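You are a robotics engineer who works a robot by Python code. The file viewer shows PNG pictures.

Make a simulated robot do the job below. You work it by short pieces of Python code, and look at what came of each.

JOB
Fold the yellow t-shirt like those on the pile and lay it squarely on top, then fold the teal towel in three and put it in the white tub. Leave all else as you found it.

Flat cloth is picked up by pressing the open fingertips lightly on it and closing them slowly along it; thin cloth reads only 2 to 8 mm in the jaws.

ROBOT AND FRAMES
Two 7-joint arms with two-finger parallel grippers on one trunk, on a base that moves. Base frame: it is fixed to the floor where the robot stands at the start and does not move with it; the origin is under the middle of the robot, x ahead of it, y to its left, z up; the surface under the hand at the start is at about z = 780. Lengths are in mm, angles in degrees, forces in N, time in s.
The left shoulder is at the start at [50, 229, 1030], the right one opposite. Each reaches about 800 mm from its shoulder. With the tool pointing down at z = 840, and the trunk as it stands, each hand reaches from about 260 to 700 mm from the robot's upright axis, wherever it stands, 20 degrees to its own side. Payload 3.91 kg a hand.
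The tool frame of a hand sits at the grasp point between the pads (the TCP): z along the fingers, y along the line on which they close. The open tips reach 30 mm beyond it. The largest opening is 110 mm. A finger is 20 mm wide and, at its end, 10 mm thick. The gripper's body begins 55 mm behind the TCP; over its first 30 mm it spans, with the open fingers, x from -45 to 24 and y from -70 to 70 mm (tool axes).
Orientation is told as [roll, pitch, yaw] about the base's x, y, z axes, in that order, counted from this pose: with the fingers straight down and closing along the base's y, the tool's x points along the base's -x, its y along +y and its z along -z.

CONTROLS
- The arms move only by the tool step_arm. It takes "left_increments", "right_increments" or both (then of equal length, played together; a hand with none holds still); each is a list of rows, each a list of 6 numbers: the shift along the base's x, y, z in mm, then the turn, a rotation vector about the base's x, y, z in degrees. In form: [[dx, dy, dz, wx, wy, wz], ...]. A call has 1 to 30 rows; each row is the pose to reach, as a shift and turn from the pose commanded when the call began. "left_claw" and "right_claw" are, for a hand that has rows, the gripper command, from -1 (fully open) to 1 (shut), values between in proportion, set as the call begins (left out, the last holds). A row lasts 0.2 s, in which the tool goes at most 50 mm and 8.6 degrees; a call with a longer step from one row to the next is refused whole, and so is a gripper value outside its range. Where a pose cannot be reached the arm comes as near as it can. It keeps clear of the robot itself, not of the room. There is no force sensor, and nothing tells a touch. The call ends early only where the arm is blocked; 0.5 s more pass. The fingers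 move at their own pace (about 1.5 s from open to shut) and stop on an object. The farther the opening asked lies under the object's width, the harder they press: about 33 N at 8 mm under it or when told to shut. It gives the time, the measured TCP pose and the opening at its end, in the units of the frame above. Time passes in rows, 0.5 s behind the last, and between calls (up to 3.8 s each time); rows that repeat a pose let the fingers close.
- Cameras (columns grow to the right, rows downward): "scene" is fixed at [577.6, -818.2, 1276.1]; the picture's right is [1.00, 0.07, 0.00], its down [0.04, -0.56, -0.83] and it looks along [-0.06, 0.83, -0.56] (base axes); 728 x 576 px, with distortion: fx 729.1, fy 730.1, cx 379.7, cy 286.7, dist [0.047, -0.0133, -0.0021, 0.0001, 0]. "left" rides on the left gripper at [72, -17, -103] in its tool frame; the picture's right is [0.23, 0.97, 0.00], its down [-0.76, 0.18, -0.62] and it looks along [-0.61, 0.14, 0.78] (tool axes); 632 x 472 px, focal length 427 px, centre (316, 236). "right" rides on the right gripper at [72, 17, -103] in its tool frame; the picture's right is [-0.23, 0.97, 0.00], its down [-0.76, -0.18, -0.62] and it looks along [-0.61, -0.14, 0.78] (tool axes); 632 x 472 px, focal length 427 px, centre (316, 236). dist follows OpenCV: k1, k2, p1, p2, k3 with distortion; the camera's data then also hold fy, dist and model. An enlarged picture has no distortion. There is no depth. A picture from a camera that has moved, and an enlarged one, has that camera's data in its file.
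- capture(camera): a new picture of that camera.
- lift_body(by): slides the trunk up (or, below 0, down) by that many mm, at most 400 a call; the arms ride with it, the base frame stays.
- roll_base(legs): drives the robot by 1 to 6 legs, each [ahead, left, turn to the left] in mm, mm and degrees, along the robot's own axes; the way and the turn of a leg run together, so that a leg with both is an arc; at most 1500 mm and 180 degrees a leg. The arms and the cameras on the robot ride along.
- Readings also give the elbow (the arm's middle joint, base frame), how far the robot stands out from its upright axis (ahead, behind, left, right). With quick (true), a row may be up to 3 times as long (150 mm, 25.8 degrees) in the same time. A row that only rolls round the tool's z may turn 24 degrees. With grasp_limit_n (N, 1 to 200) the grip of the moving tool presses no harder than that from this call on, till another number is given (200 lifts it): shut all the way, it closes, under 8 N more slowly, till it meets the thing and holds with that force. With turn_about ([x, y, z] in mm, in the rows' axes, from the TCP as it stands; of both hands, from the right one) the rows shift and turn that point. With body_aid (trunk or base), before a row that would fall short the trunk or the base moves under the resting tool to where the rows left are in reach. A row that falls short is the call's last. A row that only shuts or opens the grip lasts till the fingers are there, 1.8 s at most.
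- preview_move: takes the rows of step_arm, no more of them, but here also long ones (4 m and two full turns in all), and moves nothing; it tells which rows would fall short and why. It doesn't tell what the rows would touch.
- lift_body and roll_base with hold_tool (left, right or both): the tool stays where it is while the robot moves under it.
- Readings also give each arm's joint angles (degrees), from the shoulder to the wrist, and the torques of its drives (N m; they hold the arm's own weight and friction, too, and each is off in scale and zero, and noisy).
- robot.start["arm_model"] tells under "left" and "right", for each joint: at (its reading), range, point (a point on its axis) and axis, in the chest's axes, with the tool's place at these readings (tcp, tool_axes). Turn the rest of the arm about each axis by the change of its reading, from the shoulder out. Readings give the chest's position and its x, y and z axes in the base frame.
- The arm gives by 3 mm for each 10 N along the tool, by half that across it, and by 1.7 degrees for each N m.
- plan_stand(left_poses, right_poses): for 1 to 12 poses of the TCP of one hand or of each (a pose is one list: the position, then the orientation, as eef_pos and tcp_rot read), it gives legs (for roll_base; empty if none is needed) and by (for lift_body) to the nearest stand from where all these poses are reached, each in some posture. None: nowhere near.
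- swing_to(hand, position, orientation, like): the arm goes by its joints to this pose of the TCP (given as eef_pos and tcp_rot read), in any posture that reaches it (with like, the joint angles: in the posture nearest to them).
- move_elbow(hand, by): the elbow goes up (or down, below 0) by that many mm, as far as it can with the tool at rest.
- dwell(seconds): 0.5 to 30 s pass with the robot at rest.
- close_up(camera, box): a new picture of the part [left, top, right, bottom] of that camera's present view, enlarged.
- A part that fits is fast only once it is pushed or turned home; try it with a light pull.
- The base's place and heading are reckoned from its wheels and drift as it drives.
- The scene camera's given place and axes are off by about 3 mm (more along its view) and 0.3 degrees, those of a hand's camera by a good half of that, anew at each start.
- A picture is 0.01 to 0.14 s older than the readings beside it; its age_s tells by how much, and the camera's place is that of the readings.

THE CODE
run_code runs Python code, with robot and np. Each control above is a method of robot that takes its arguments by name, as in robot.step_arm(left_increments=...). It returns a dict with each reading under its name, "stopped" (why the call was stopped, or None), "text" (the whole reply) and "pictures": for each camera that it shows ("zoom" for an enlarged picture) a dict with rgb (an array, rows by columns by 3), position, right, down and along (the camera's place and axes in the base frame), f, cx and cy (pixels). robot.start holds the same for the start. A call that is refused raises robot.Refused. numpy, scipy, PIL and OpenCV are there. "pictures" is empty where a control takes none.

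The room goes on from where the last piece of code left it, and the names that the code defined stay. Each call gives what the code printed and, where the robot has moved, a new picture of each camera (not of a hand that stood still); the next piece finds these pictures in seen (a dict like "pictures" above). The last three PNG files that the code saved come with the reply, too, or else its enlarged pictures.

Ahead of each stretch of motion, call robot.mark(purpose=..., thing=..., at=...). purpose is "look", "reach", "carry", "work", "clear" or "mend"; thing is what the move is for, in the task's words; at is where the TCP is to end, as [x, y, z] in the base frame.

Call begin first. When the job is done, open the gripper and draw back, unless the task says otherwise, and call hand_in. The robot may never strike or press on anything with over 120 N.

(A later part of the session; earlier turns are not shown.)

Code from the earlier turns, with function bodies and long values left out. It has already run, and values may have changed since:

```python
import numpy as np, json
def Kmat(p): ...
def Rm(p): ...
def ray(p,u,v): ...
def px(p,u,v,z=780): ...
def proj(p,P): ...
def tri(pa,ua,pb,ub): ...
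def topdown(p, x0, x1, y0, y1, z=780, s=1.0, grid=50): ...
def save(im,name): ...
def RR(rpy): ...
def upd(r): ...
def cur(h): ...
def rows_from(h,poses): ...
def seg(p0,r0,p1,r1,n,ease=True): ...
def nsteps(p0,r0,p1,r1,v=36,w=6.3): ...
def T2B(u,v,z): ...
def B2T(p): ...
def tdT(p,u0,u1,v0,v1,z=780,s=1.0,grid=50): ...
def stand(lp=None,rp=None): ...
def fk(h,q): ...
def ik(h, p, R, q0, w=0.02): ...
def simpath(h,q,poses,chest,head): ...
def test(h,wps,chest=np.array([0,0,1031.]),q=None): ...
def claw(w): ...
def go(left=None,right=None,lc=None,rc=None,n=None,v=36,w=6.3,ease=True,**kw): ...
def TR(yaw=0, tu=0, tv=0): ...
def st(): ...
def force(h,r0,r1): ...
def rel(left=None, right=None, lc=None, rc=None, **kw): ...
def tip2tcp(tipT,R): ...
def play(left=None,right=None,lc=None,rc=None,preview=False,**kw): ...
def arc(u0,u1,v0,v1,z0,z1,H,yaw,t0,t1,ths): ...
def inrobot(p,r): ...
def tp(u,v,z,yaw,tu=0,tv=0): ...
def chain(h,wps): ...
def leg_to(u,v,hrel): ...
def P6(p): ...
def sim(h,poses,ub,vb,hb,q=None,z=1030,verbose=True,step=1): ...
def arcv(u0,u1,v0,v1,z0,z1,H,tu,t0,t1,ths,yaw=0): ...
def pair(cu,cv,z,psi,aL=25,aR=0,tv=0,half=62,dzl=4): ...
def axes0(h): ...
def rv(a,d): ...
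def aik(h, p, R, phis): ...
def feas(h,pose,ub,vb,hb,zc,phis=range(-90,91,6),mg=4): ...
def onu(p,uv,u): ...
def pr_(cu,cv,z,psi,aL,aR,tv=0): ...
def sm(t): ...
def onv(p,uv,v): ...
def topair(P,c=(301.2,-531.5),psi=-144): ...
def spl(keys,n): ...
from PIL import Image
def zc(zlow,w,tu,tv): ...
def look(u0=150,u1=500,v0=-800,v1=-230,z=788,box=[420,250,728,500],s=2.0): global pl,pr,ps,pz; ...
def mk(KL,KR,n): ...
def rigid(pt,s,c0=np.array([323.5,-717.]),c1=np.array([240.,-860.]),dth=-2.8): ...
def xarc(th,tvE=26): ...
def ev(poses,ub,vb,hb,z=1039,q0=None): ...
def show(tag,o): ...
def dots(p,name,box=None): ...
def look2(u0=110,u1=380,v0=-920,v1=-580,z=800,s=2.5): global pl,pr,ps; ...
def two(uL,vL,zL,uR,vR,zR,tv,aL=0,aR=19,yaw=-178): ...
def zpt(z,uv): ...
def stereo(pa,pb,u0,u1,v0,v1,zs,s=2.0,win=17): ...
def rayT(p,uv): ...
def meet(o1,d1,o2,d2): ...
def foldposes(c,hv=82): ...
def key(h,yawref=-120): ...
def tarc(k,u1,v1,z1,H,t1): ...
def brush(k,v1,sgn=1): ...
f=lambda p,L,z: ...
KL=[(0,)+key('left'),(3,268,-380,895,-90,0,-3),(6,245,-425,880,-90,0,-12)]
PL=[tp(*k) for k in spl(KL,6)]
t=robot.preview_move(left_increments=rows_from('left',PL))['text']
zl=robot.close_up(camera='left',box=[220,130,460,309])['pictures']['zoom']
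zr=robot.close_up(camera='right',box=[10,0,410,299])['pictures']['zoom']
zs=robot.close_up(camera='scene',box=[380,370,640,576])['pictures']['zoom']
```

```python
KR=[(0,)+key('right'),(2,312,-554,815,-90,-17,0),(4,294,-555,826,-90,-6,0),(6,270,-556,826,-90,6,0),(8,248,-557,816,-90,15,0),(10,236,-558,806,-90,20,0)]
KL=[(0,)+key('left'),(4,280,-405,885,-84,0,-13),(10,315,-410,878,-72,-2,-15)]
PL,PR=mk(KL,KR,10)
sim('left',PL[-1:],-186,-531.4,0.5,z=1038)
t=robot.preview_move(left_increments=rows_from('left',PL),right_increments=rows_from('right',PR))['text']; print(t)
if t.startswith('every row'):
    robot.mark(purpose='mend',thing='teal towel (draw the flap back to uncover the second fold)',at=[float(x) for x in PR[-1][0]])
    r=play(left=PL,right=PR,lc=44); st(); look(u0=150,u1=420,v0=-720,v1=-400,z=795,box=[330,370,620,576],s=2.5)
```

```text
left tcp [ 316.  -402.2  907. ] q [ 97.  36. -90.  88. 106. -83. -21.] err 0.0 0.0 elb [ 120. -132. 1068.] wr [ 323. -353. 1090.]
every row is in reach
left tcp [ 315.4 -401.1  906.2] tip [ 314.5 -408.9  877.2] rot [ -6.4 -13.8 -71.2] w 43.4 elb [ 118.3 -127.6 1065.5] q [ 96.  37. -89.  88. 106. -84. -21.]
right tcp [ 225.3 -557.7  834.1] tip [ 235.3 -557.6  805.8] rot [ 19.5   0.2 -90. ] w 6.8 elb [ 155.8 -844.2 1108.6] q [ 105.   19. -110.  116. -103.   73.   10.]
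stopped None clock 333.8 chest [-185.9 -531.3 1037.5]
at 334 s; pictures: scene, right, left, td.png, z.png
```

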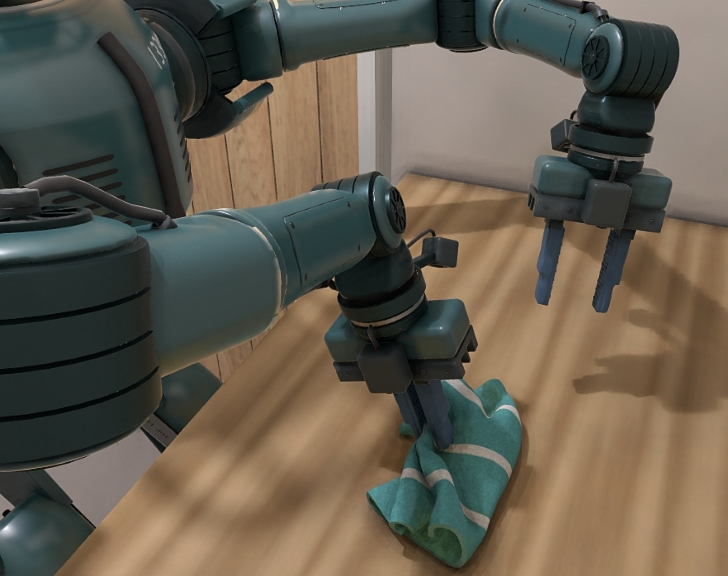

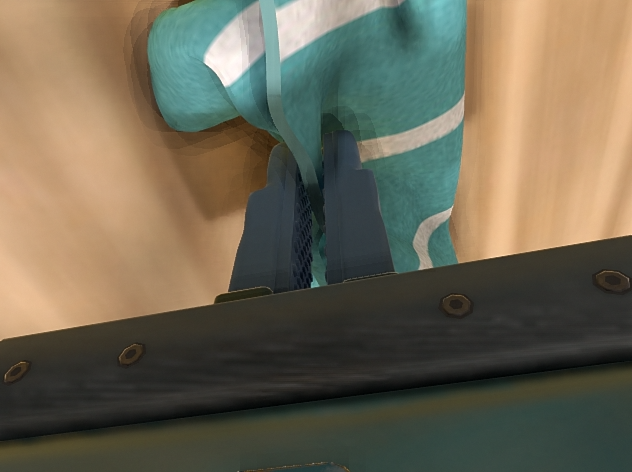

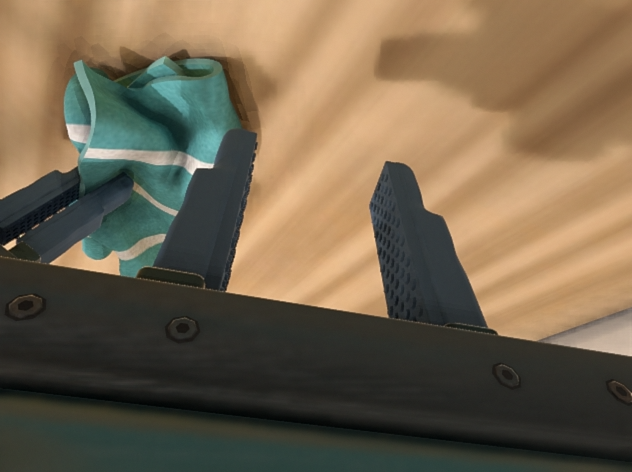

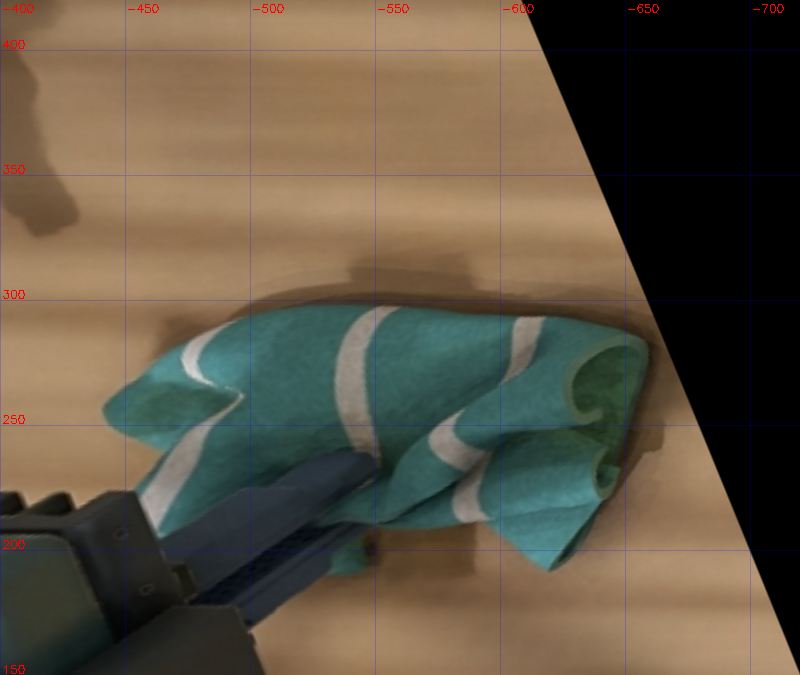

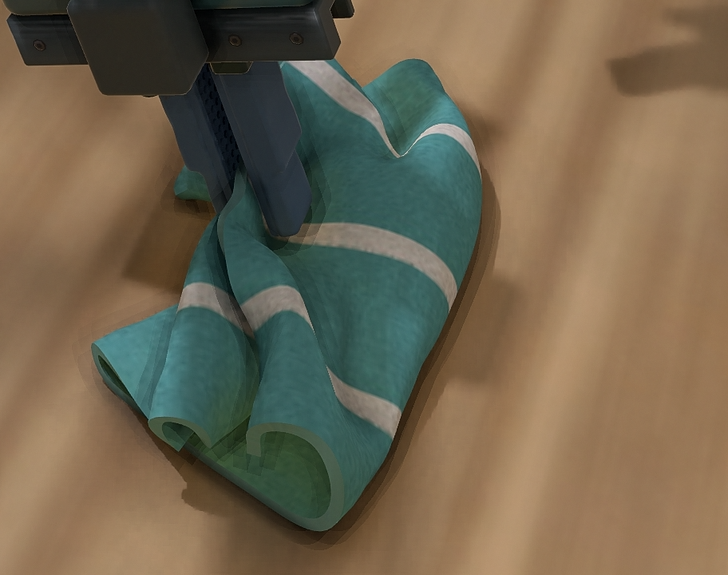

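```python
from PIL import ImageEnhance
def br(p,n,g=0.65): Image.fromarray((255*(p['rgb']/255.)**g).astype(np.uint8)).save(n)
zs=robot.close_up(camera='scene',box=[360,470,494,576])['pictures']['zoom']; br(zs,'a.png')
zl=robot.close_up(camera='left',box=[50,40,270,204])['pictures']['zoom']; br(zl,'b.png')
zr=robot.close_up(camera='right',box=[130,0,490,269])['pictures']['zoom']; br(zr,'c.png')
```

```text
at 334 s; pictures: a.png, b.png, c.png
```

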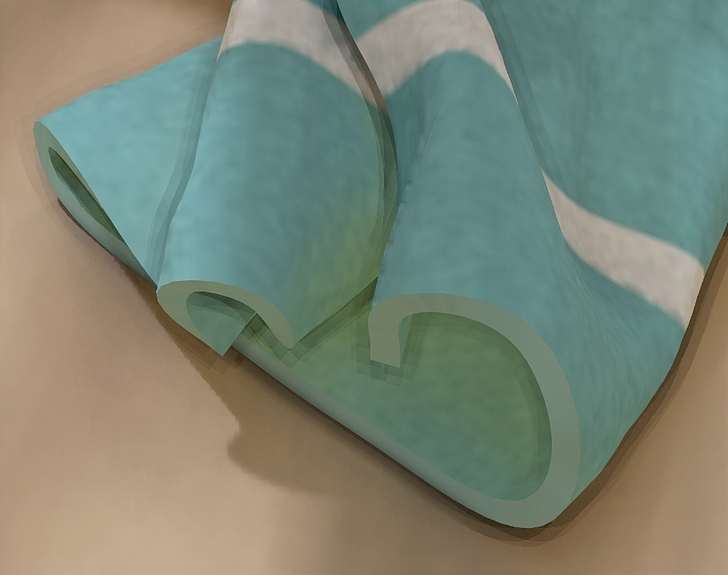

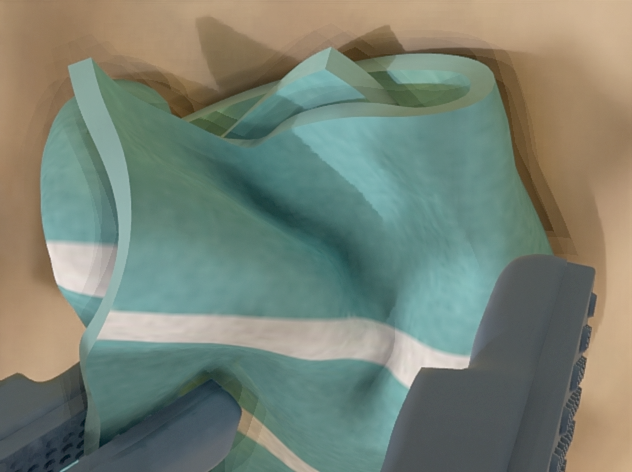

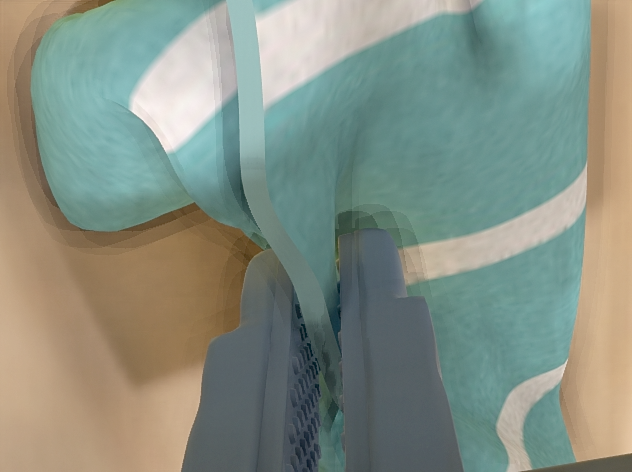

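```python
P,e=tri(zl,(108,325),zr,(250,55)); S=B2T(P); print('+v stripe on flap edge',S,round(e,1))
P,e=tri(zl,(88,355),zr,(255,185)); print('edge kink',B2T(P),round(e,1))
for n,uv in (('corner',(80,62)),('edge mid',(122,200)),('side edge 1',(140,112)),('side edge 2',(200,135)),('inner corner',(330,50))):
    o,d=rayT(zl,uv); print(n,' '.join('%d:(%d,%d) %d'%(z,*(o+d*(z-o[2])/d[2])[:2],np.linalg.norm(o+d*(z-o[2])/d[2]-S)) for z in (850,840,830,820,810,800)))
for n,uv in (('-v corner',(385,362)),('curl top',(440,300)),('curl far',(565,440)),('curl bottom',(530,520)),('small loop top',(210,288)),('stripe top',(440,25))):
    o,d=rayT(zs,uv); print(n,' '.join('%d:(%d,%d)'%(z,*(o+d*(z-o[2])/d[2])[:2]) for z in (830,820,810,800,790,782)))
print(B2T(zl['position']))
```

```text
+v stripe on flap edge [ 226.1 -506.1  842.1] 2.4
edge kink [ 222.4 -522.3  838.1] 1.8
corner 850:(220,-446) 60 840:(216,-456) 50 830:(212,-465) 44 820:(208,-474) 42 810:(203,-484) 44 800:(199,-493) 51
edge mid 850:(228,-467) 39 840:(225,-478) 27 830:(221,-489) 21 820:(217,-500) 24 810:(214,-511) 34 800:(210,-522) 47
side edge 1 850:(228,-449) 57 840:(225,-459) 46 830:(221,-468) 39 820:(218,-478) 36 810:(214,-488) 38 800:(211,-497) 45
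side edge 2 850:(237,-448) 59 840:(234,-457) 49 830:(231,-467) 41 820:(228,-476) 36 810:(225,-486) 37 800:(222,-495) 43
inner corner 850:(250,-423) 86 840:(248,-431) 77 830:(246,-439) 70 820:(244,-447) 65 810:(242,-454) 62 800:(240,-462) 62
-v corner 830:(262,-666) 820:(260,-658) 810:(258,-651) 800:(256,-644) 790:(254,-636) 782:(252,-631)
curl top 830:(266,-653) 820:(264,-646) 810:(262,-638) 800:(260,-631) 790:(258,-623) 782:(256,-617)
curl far 830:(288,-668) 820:(286,-661) 810:(285,-654) 800:(283,-647) 790:(282,-639) 782:(281,-633)
curl bottom 830:(287,-681) 820:(286,-674) 810:(284,-667) 800:(283,-661) 790:(281,-654) 782:(280,-648)
small loop top 830:(236,-663) 820:(234,-656) 810:(231,-649) 800:(228,-641) 790:(226,-634) 782:(224,-628)
stripe top 830:(251,-608) 820:(248,-599) 810:(246,-591) 800:(244,-582) 790:(241,-573) 782:(240,-566)
[ 279.  -313.2  991.7]
at 334 s; pictures: none, as the robot has not moved
```

```python
kr=key('right')
KL=[(0,)+key('left'),(4,262,-420,885,-82,-1,-22),(8,221,-442,876,-90,0,-28)]
KR=[(0,)+kr,(5,kr[0],kr[1],kr[2]+1.5,-90,kr[4],11),(8,kr[0],kr[1],kr[2]+1.5,-90,kr[4],12)]
PL,PR=mk(KL,KR,8)
G=tp(219,-470,828,-90,0,-28)
sim('left',[PL[-1],G],-186,-531.4,0.5,z=1038)
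t=robot.preview_move(left_increments=rows_from('left',PL+seg(*PL[-1],*G,3)),right_increments=rows_from('right',PR+[PR[-1]]*3))['text']; print(t)
if t.startswith('every row'):
    robot.mark(purpose='mend',thing='teal towel (take the left corner of the flap)',at=[float(x) for x in G[0]])
    r=play(left=PL,right=PR,lc=34); st()
    zl=robot.close_up(camera='left',box=[170,60,470,284])['pictures']['zoom']; br(zl,'a.png',0.8)
    zr=robot.close_up(camera='right',box=[130,0,490,269])['pictures']['zoom']; br(zr,'b.png',0.8)
    zs=robot.close_up(camera='scene',box=[340,320,600,526])['pictures']['zoom']; br(zs,'c.png',0.8)
```

```text
left tcp [ 221.  -427.9  902.5] q [ 91.  50. -85. 115. 105. -70. -27.] err 0.0 0.0 elb [  76.  -77. 1043.] wr [ 221. -339. 1070.]
left tcp [ 219.  -455.9  854.5] q [ 86.  45. -89. 115.  98. -64. -24.] err 0.0 0.0 elb [  92.  -94. 1023.] wr [ 219. -367. 1022.]
every row is in reach
left tcp [ 220.8 -429.4  902.7] tip [ 220.7 -443.5  876.2] rot [ -0.2 -28.  -90.1] w 33.6 elb [  77.5  -78.4 1042.6] q [ 91.  49. -85. 115. 105. -70. -27.]
right tcp [ 227.2 -565.4  834.9] tip [ 237.3 -559.3  807.3] rot [ 20.   11.8 -88.3] w 6.8 elb [ 142.7 -890.4 1097.3] q [ 103.   29. -110.  121. -109.   62.    9.]
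stopped None clock 336.1 chest [-185.7 -531.7 1038.4]
at 336 s; pictures: scene, right, left, a.png, b.png, c.png
```

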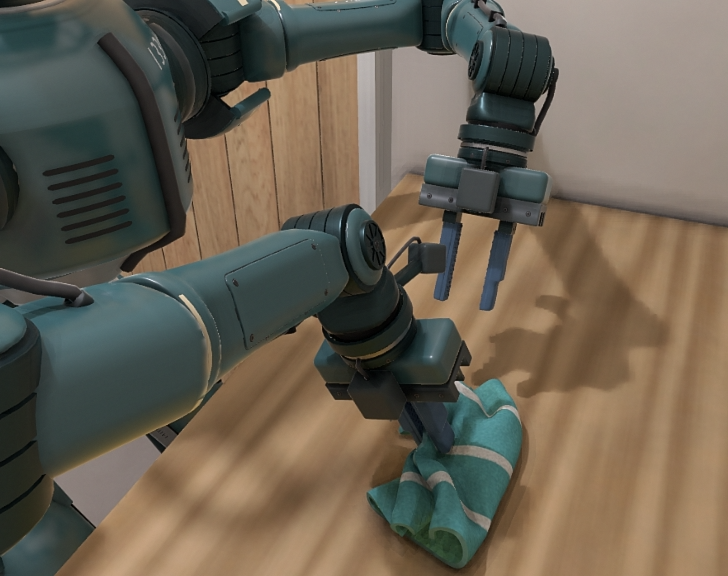

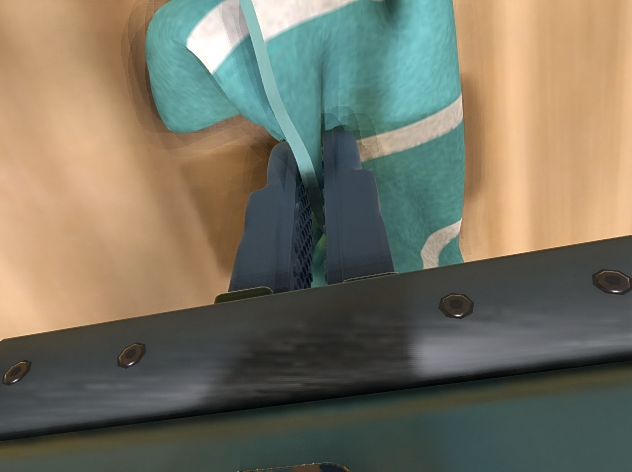

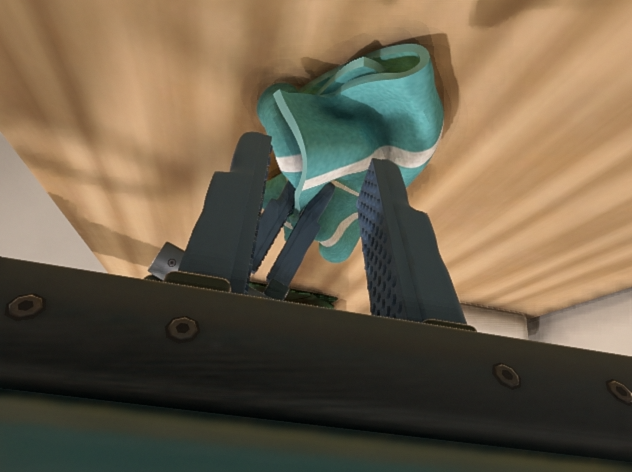

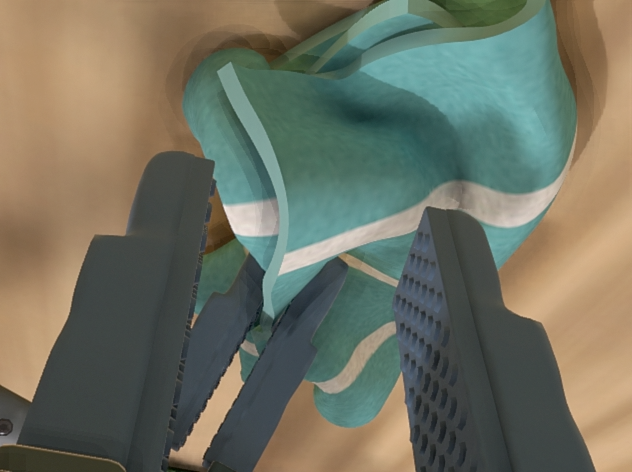

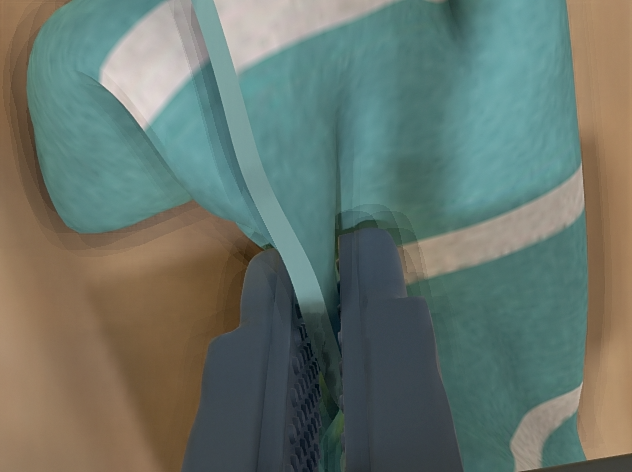

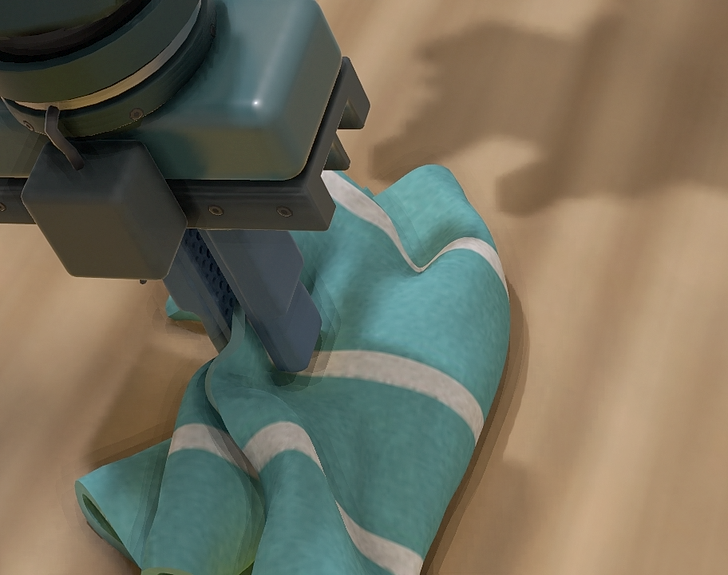

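```python
P,e=tri(zl,(283,264),zr,(218,30)); S=B2T(P); print('stripe on flap edge',S,round(e,1))
P,e=tri(zl,(277,218),zr,(188,45)); print('tube stripe',B2T(P),round(e,1))
for n,uv in (('corner',(225,68)),('edge',(255,125)),('edge2',(278,185)),('side1',(270,72)),('side2',(330,72)),('tube end',(215,60))):
    o,d=rayT(zl,uv); print(n,' '.join('%d:(%d,%d) %d'%(z,*(o+d*(z-o[2])/d[2])[:2],np.linalg.norm(o+d*(z-o[2])/d[2]-S)) for z in (855,845,835,825,815,805)))
# previous view of the corner: ray points
o1=np.array([279,-313.2,991.7]); d1=np.array([216,-456,840.])-o1
print(meet(o1,d1,*rayT(zl,(225,68))))
```

```text
stripe on flap edge [ 224.6 -511.5  844.9] 1.3
tube stripe [ 221.8 -511.7  831.8] 0.7
corner 855:(202,-435) 79 845:(202,-447) 68 835:(202,-458) 58 825:(202,-469) 51 815:(202,-480) 48 805:(202,-492) 49
edge 855:(210,-448) 65 845:(210,-460) 52 835:(211,-473) 41 825:(211,-485) 34 815:(212,-498) 34 805:(212,-510) 41
edge2 855:(217,-464) 48 845:(218,-479) 33 835:(219,-493) 21 825:(220,-507) 20 815:(221,-521) 31 805:(223,-535) 46
side1 855:(210,-434) 79 845:(210,-445) 67 835:(211,-456) 57 825:(212,-467) 49 815:(212,-478) 45 805:(213,-490) 46
side2 855:(220,-431) 81 845:(221,-441) 69 835:(222,-452) 59 825:(224,-463) 51 815:(225,-474) 47 805:(227,-485) 47
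tube end 855:(201,-434) 81 845:(200,-445) 70 835:(200,-456) 60 825:(200,-467) 53 815:(199,-479) 50 805:(199,-490) 51
(array([ 202.6, -486.3,  809. ]), np.float64(1.8216591075564175))
at 336 s; pictures: none, as the robot has not moved
```

```python
G=tp(229,-512,824,-80,0,-35)
KL=[(0,)+key('left'),(3,227,-478,866,-83,0,-33),(5,229,-498,844,-80,0,-35),(7,229,-512,824,-80,0,-35)]
PL=[tp(*k) for k in spl(KL,7)]
sim('left',PL[2::2],-186,-531.4,0.5,z=1038)
print(robot.preview_move(left_increments=rows_from('left',PL+[tp(219,-512,824,-80,0,-35)]))['text'])
```

```text
left tcp [ 227.  -461.7  891.2] q [ 88.  46. -85. 113. 104. -63. -19.] err 0.0 0.0 elb [  90.  -91. 1032.] wr [ 227. -358. 1050.]
left tcp [ 229.  -480.8  868.6] q [ 85.  43. -87. 112. 101. -59. -16.] err 0.0 0.0 elb [  98. -101. 1019.] wr [ 229. -372. 1024.]
left tcp [ 229.  -494.8  848.6] q [ 83.  41. -88. 111.  98. -57. -15.] err 0.0 0.0 elb [ 106. -112. 1010.] wr [ 229. -386. 1004.]
every row is in reach
at 336 s; pictures: scene
```

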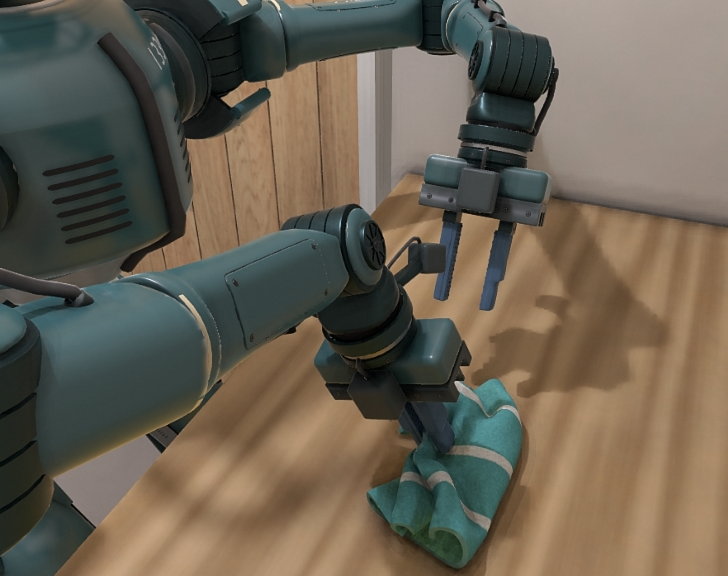

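```python
PL=[tp(*k) for k in spl([(0,)+key('left'),(3,226,-478,866,-83,0,-33),(5,228,-496,847,-80,0,-35)],5)]
r=play(left=PL,lc=26); st()
zl=robot.close_up(camera='left',box=[190,40,450,234])['pictures']['zoom']; br(zl,'a.png',0.8)
zr=robot.close_up(camera='right',box=[130,0,490,269])['pictures']['zoom']; br(zr,'b.png',0.8)
```

```text
left tcp [ 230.5 -477.2  870.5] tip [ 230.5 -494.3  845.9] rot [ -6.7 -34.3 -78. ] w 25.7 elb [  98.4  -96.  1023.1] q [ 86.  44. -88. 112. 102. -59. -16.]
right tcp [ 227.  -565.2  835. ] tip [ 236.9 -559.2  807.4] rot [ 19.8  11.8 -88.3] w 6.8 elb [ 145.7 -888.1 1098.6] q [ 103.   29. -110.  121. -109.   62.    9.]
stopped None clock 337.6 chest [-184.4 -532.5 1038.8]
at 338 s; pictures: scene, left, a.png, b.png
```

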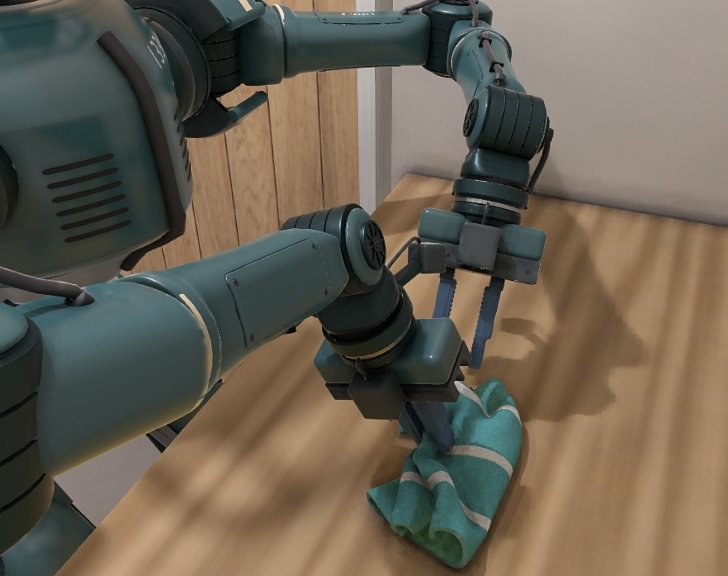

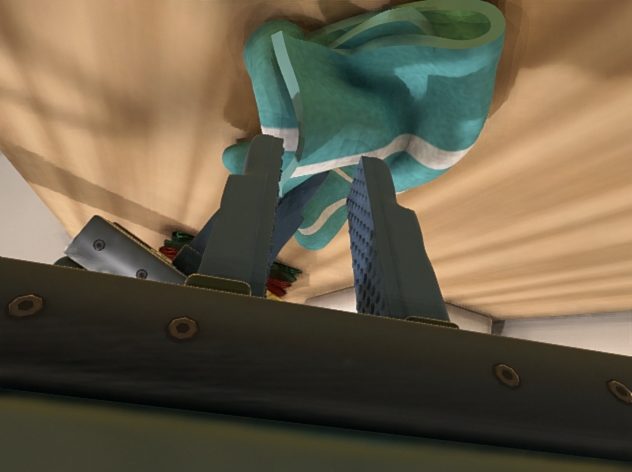

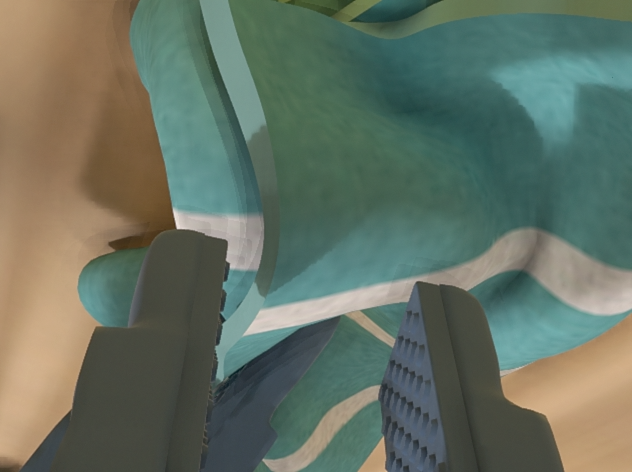

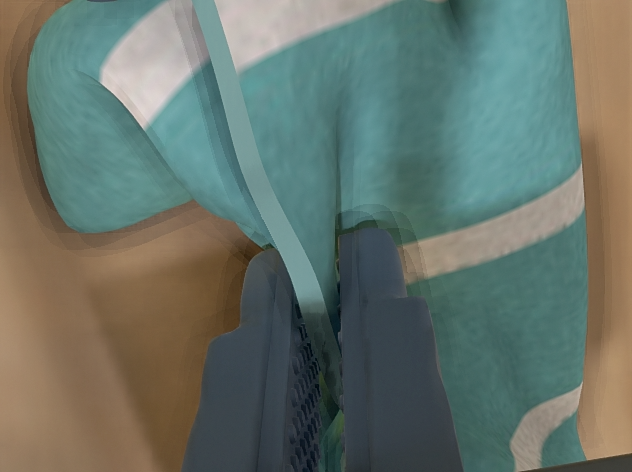

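```python
r=rel(left=[[-2,-4,-5.5],[-2,-9.5,-13.5],[-2,-14,-20]]); st()
zl=robot.close_up(camera='left',box=[190,40,450,234])['pictures']['zoom']; br(zl,'a.png',0.8)
```

```text
left tcp [ 226.9 -492.5  851.3] tip [ 226.9 -509.6  826.7] rot [ -6.9 -34.3 -77.9] w 25.7 elb [ 104.9 -109.  1014.6] q [ 84.  42. -89. 112.  98. -56. -14.]
right tcp [ 227.  -565.2  835. ] tip [ 237.  -559.1  807.4] rot [ 19.8  11.8 -88.3] w 6.8 elb [ 145.7 -888.1 1098.6] q [ 103.   29. -110.  121. -109.   62.    9.]
stopped None clock 338.7 chest [-184.3 -532.5 1038.8]
at 339 s; pictures: scene, left, a.png
```

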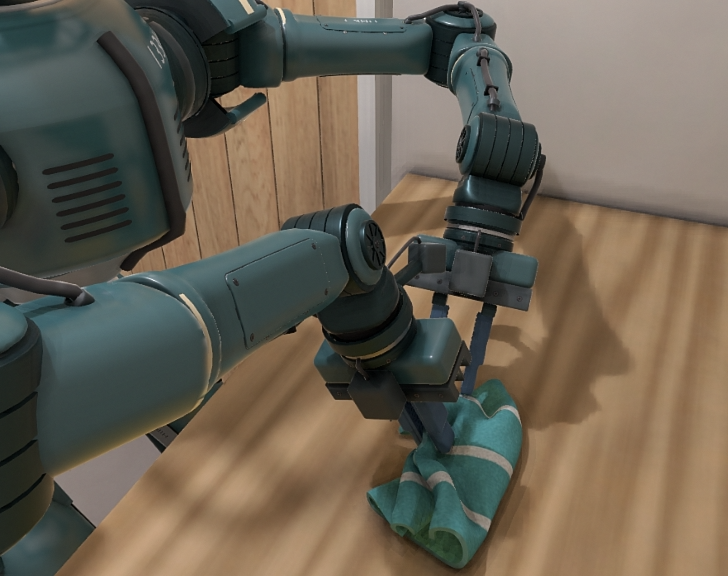

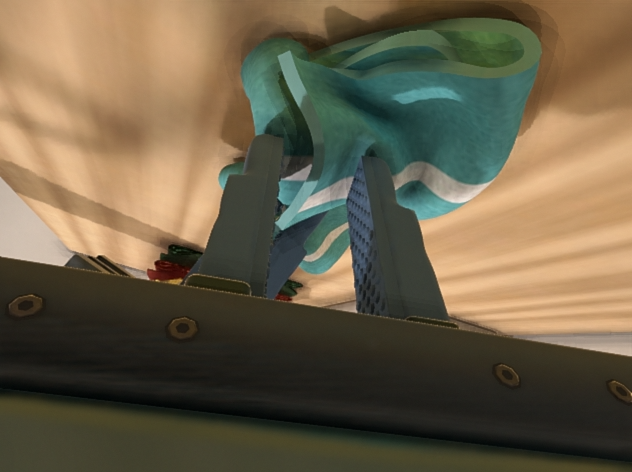

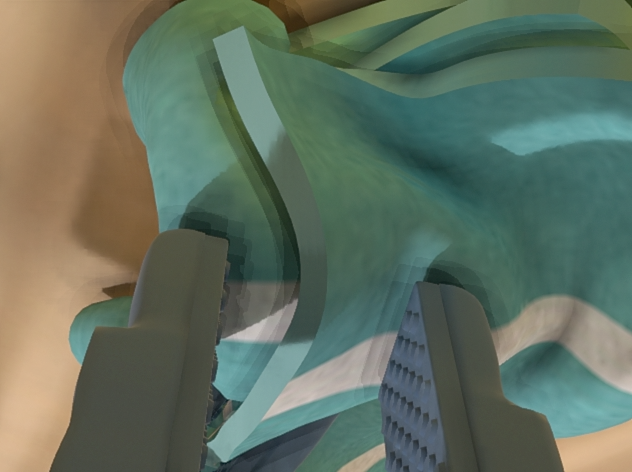

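```python
r=rel(left=[[-4,0.5,1],[-5,1,1.5]],lc=0); st()
zl=robot.close_up(camera='left',box=[190,40,450,234])['pictures']['zoom']; br(zl,'a.png',0.8)
zr=robot.close_up(camera='right',box=[130,0,490,269])['pictures']['zoom']; br(zr,'b.png',0.8)
```

```text
left tcp [ 221.  -490.9  851.9] tip [ 221.1 -508.1  827.3] rot [ -6.8 -34.3 -77.8] w 2.9 elb [ 102.9 -106.  1012.1] q [ 84.  42. -89. 114.  98. -56. -13.]
right tcp [ 227.  -565.2  835. ] tip [ 236.9 -559.2  807.4] rot [ 19.8  11.8 -88.3] w 6.8 elb [ 145.7 -888.1 1098.6] q [ 103.   29. -110.  121. -109.   62.    9.]
stopped None clock 339.6 chest [-184.3 -532.5 1038.8]
at 340 s; pictures: scene, left, a.png, b.png
```

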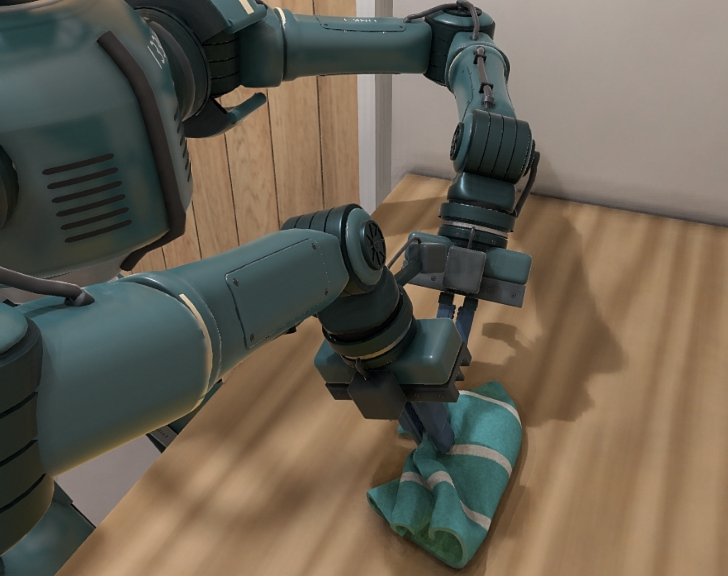

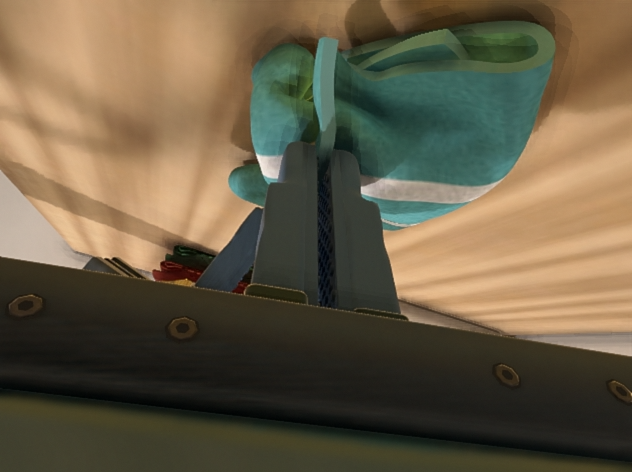

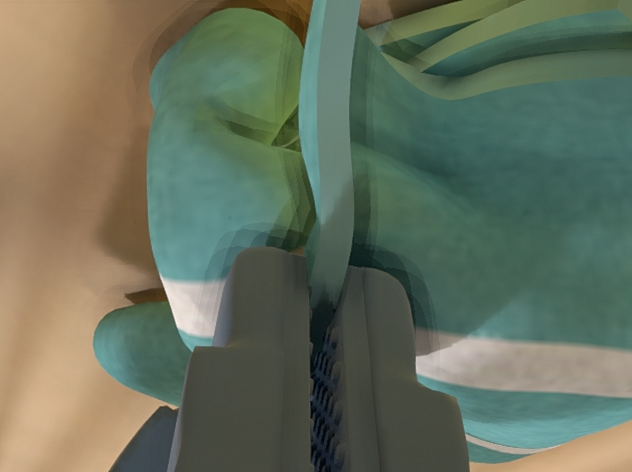

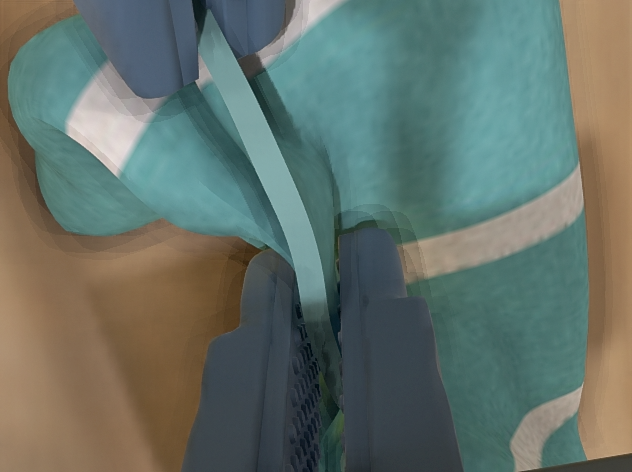

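```python
KR=[(0,)+key('right'),(1,236.5,-560,809,-88.5,20,12),(2,234,-562,818,-88.5,19,13),(4,228,-572,848,-89,15,15),(7,250,-618,870,-90,7,15),(9,264,-640,866,-90,3,14)]
PR=[tp(*k) for k in spl(KR,9)]
t=robot.preview_move(right_increments=rows_from('right',PR))['text']; print(t)
if t.startswith('every row'):
    robot.mark(purpose='mend',thing='teal towel (take the right corner of the flap)',at=[float(x) for x in tp(265,-635,800,-90,0,10)[0]])
    r=play(right=PR,rc=36); st()
    zr=robot.close_up(camera='right',box=[130,0,490,269])['pictures']['zoom']; br(zr,'b.png',0.8)
    zs=robot.close_up(camera='scene',box=[340,400,562,576])['pictures']['zoom']; br(zs,'c.png',0.8)
```

```text
every row is in reach
left tcp [ 220.2 -491.   851.6] tip [ 220.3 -508.1  827. ] rot [ -6.8 -34.3 -77.8] w 2.9 elb [  99.4 -103.4 1010.9] q [ 84.  43. -89. 114.  98. -56. -14.]
right tcp [ 261.2 -645.8  894.9] tip [ 262.8 -638.4  865.8] rot [  3.2  14.1 -89.5] w 35.7 elb [ 103.  -952.5 1097.9] q [ 105.   42. -102.  108.  -76.   72.  -27.]
stopped None clock 341.9 chest [-184.4 -532.4 1038.8]
at 342 s; pictures: scene, right, b.png, c.png
```

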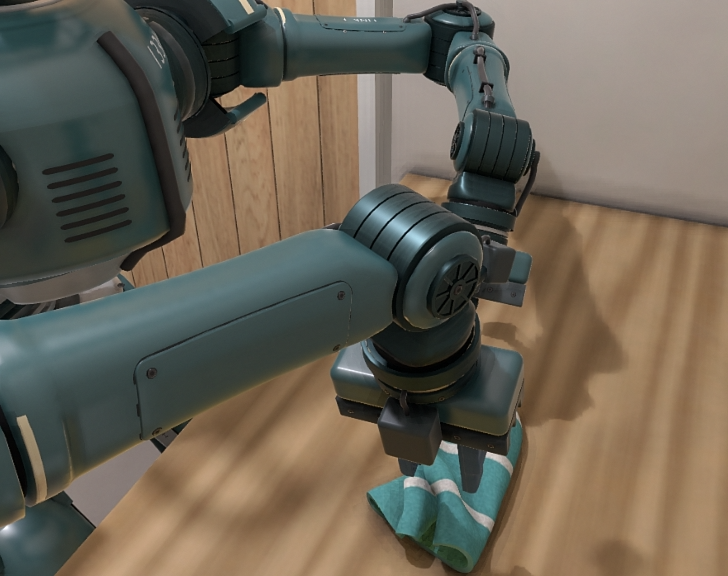

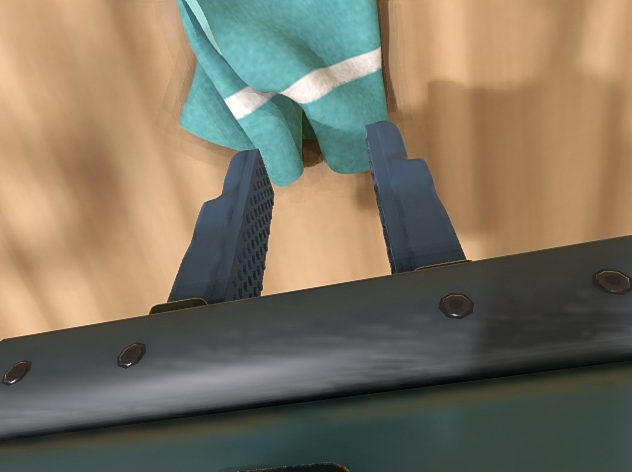

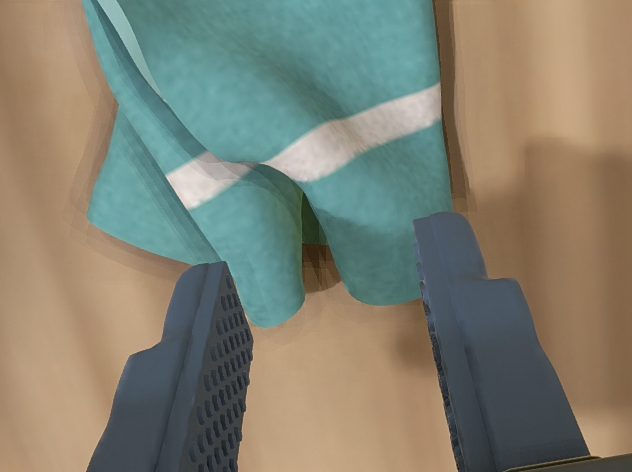

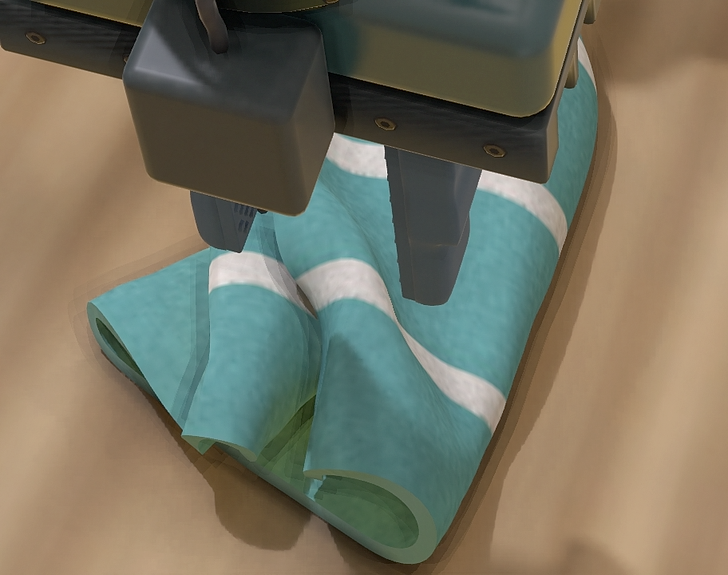

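```python
for n,a,b in [('curl end -u',(350,293),(305,472)),('curl end top',(385,304),(370,480)),('tube end +u',(300,305),(256,457)),('tube end -u',(250,320),(183,435)),('flap stripe top',(325,150),(345,278)),('gap apex',(302,192),(318,330))]:
    P,e=tri(zr,a,zs,b); print(n,B2T(P),round(e,1))
pr=robot.capture(camera='right')['pictures']['right']
save(tdT(pr,190,330,-700,-560,z=808,s=5,grid=10),'a.png')
```

```text
curl end -u [ 264.5 -658.4  811.7] 3.8
curl end top [ 276.6 -660.7  819.2] 3.1
tube end +u [ 251.4 -658.5  811. ] 1.3
tube end -u [ 235.3 -659.7  811.5] 4.0
flap stripe top [ 263.5 -619.4  833.9] 10.2
gap apex [ 257.8 -628.   822.8] 5.5
at 342 s; pictures: a.png
```

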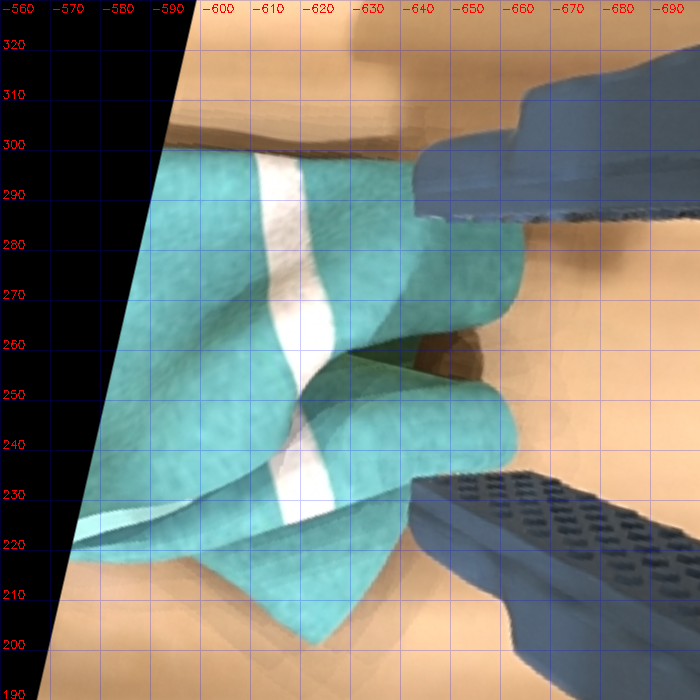

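```python
PR=[tp(*k) for k in spl([(0,)+key('right'),(2,270,-645,842,-90,1,12),(4,272,-648,818,-90,0,10),(6,272,-648,800,-90,0,10)],6)]
t=robot.preview_move(right_increments=rows_from('right',PR))['text']; print(t)
if t.startswith('every row'):
    r=play(right=PR,rc=18); st()
    zr=robot.close_up(camera='right',box=[170,0,470,224])['pictures']['zoom']; br(zr,'b.png',0.8)
    zs=robot.close_up(camera='scene',box=[360,450,519,576])['pictures']['zoom']; br(zs,'c.png',0.8)
```

```text
every row is in reach
left tcp [ 220.3 -491.1  851.5] tip [ 220.3 -508.2  826.9] rot [ -7.  -34.3 -77.7] w 2.9 elb [  99.4 -103.4 1010.9] q [ 84.  43. -89. 114.  98. -56. -14.]
right tcp [ 271.4 -653.   830.4] tip [ 271.6 -647.9  800.8] rot [  0.4   9.8 -90.1] w 17.7 elb [ 119.7 -939.1 1079.5] q [ 101.   39. -107.  103.  -80.   69.  -28.]
stopped None clock 343.4 chest [-184.4 -531.  1038.1]
at 343 s; pictures: scene, right, b.png, c.png
```

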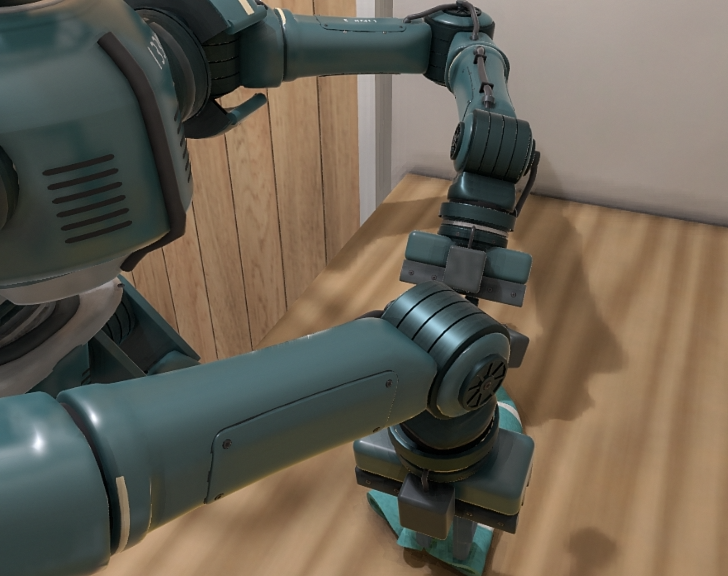

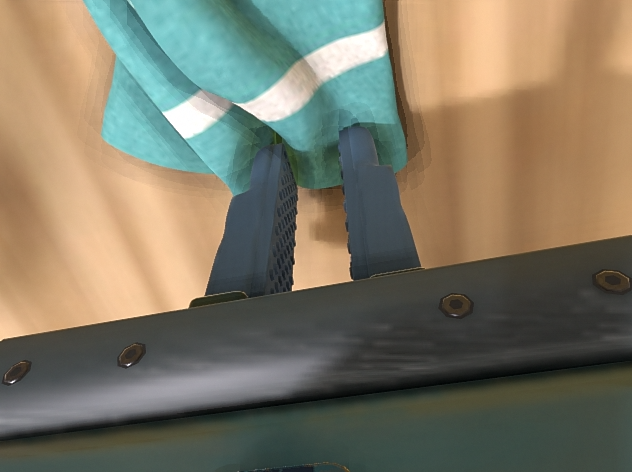

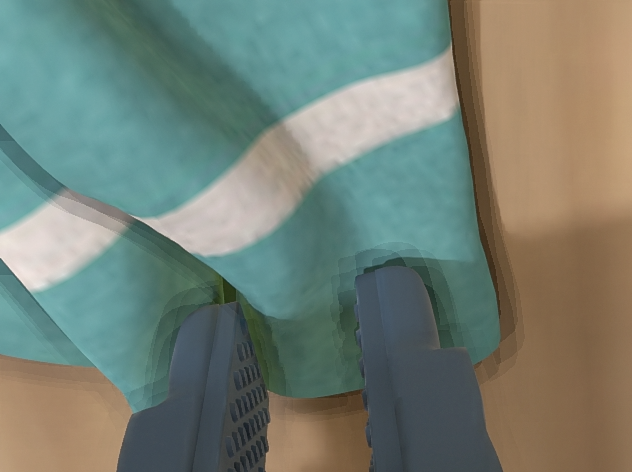

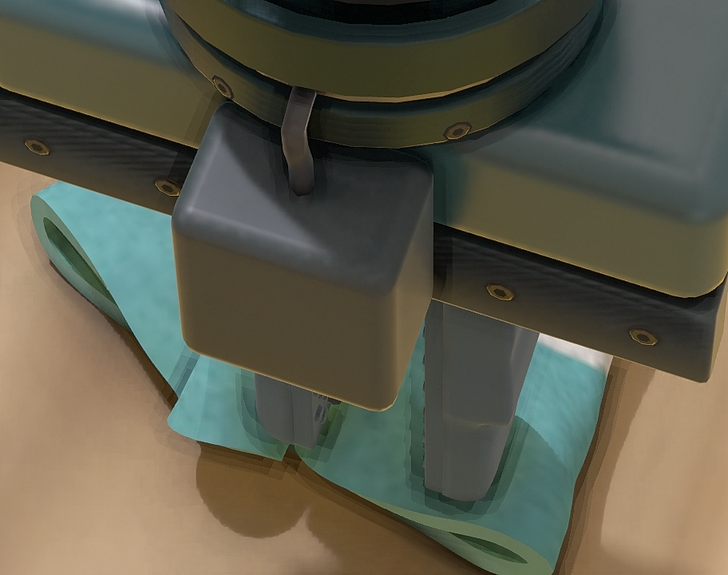

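```python
r=rel(right=[[0,0,9],[3,0,18],[6.5,0,22]],rc=18) if False else None
r=rel(right=[[0,0,10],[2,0,19],[7,0,22]],rc=32); st()
zr=robot.close_up(camera='right',box=[170,0,470,224])['pictures']['zoom']; br(zr,'b.png',0.8)
zs=robot.close_up(camera='scene',box=[360,450,519,576])['pictures']['zoom']; br(zs,'c.png',0.8)
```

```text
left tcp [ 220.3 -491.1  851.5] tip [ 220.3 -508.2  826.9] rot [ -7.  -34.3 -77.7] w 2.9 elb [  99.4 -103.4 1010.9] q [ 84.  43. -89. 114.  98. -56. -14.]
right tcp [ 277.8 -652.7  853.3] tip [ 278.  -647.6  823.7] rot [  0.4   9.8 -90.1] w 31.8 elb [ 114.7 -936.1 1087.1] q [ 102.   39. -106.  101.  -77.   72.  -30.]
stopped None clock 344.3 chest [-184.5 -531.  1038.1]
at 344 s; pictures: scene, right, b.png, c.png
```

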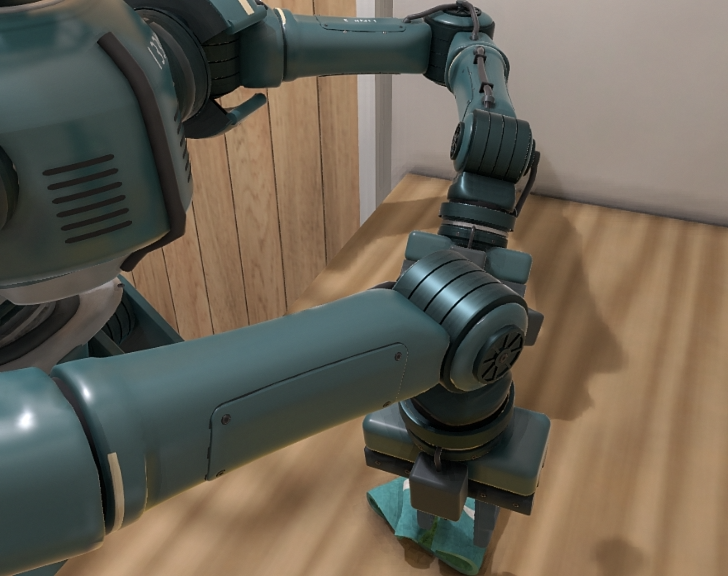

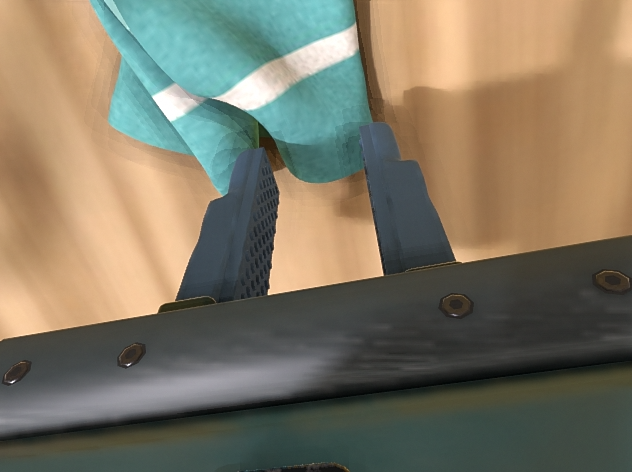

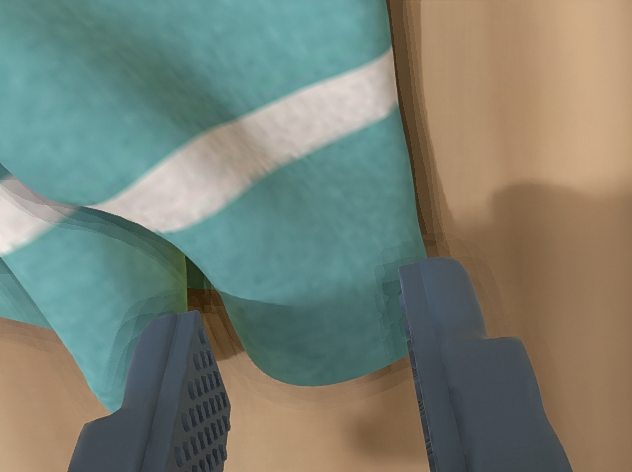

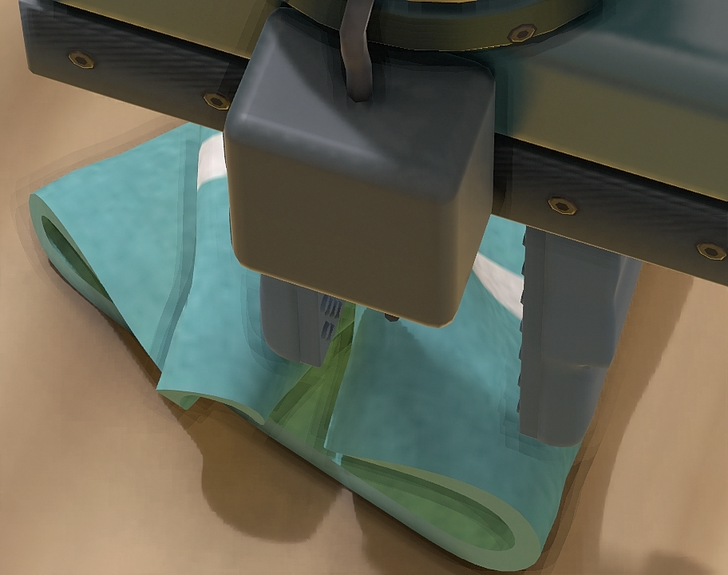

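```python
PR=[tp(u,v,z,-90,3,tv) for u,v,z,tv in ((277,-649,814,8),(276.5,-650,802,7),(276.5,-650,793,6),(276.5,-650,789,6))]
r0=play(right=PR,rc=22); st()
zr=robot.close_up(camera='right',box=[170,0,470,224])['pictures']['zoom']; br(zr,'b.png',0.8)
zs=robot.close_up(camera='scene',box=[360,450,519,576])['pictures']['zoom']; br(zs,'c.png',0.8)
```

```text
left tcp [ 220.2 -491.1  851.6] tip [ 220.3 -508.2  827. ] rot [ -6.8 -34.3 -77.8] w 2.9 elb [  99.4 -103.4 1010.9] q [ 84.  43. -89. 114.  98. -56. -14.]
right tcp [ 276.  -655.1  817.7] tip [ 277.4 -651.9  787.9] rot [  2.7   6.  -89.6] w 21.7 elb [ 123.1 -926.6 1077. ] q [ 100.   37. -109.  103.  -85.   69.  -26.]
stopped None clock 345.4 chest [-184.6 -530.9 1038.1]
at 346 s; pictures: scene, right, b.png, c.png
```

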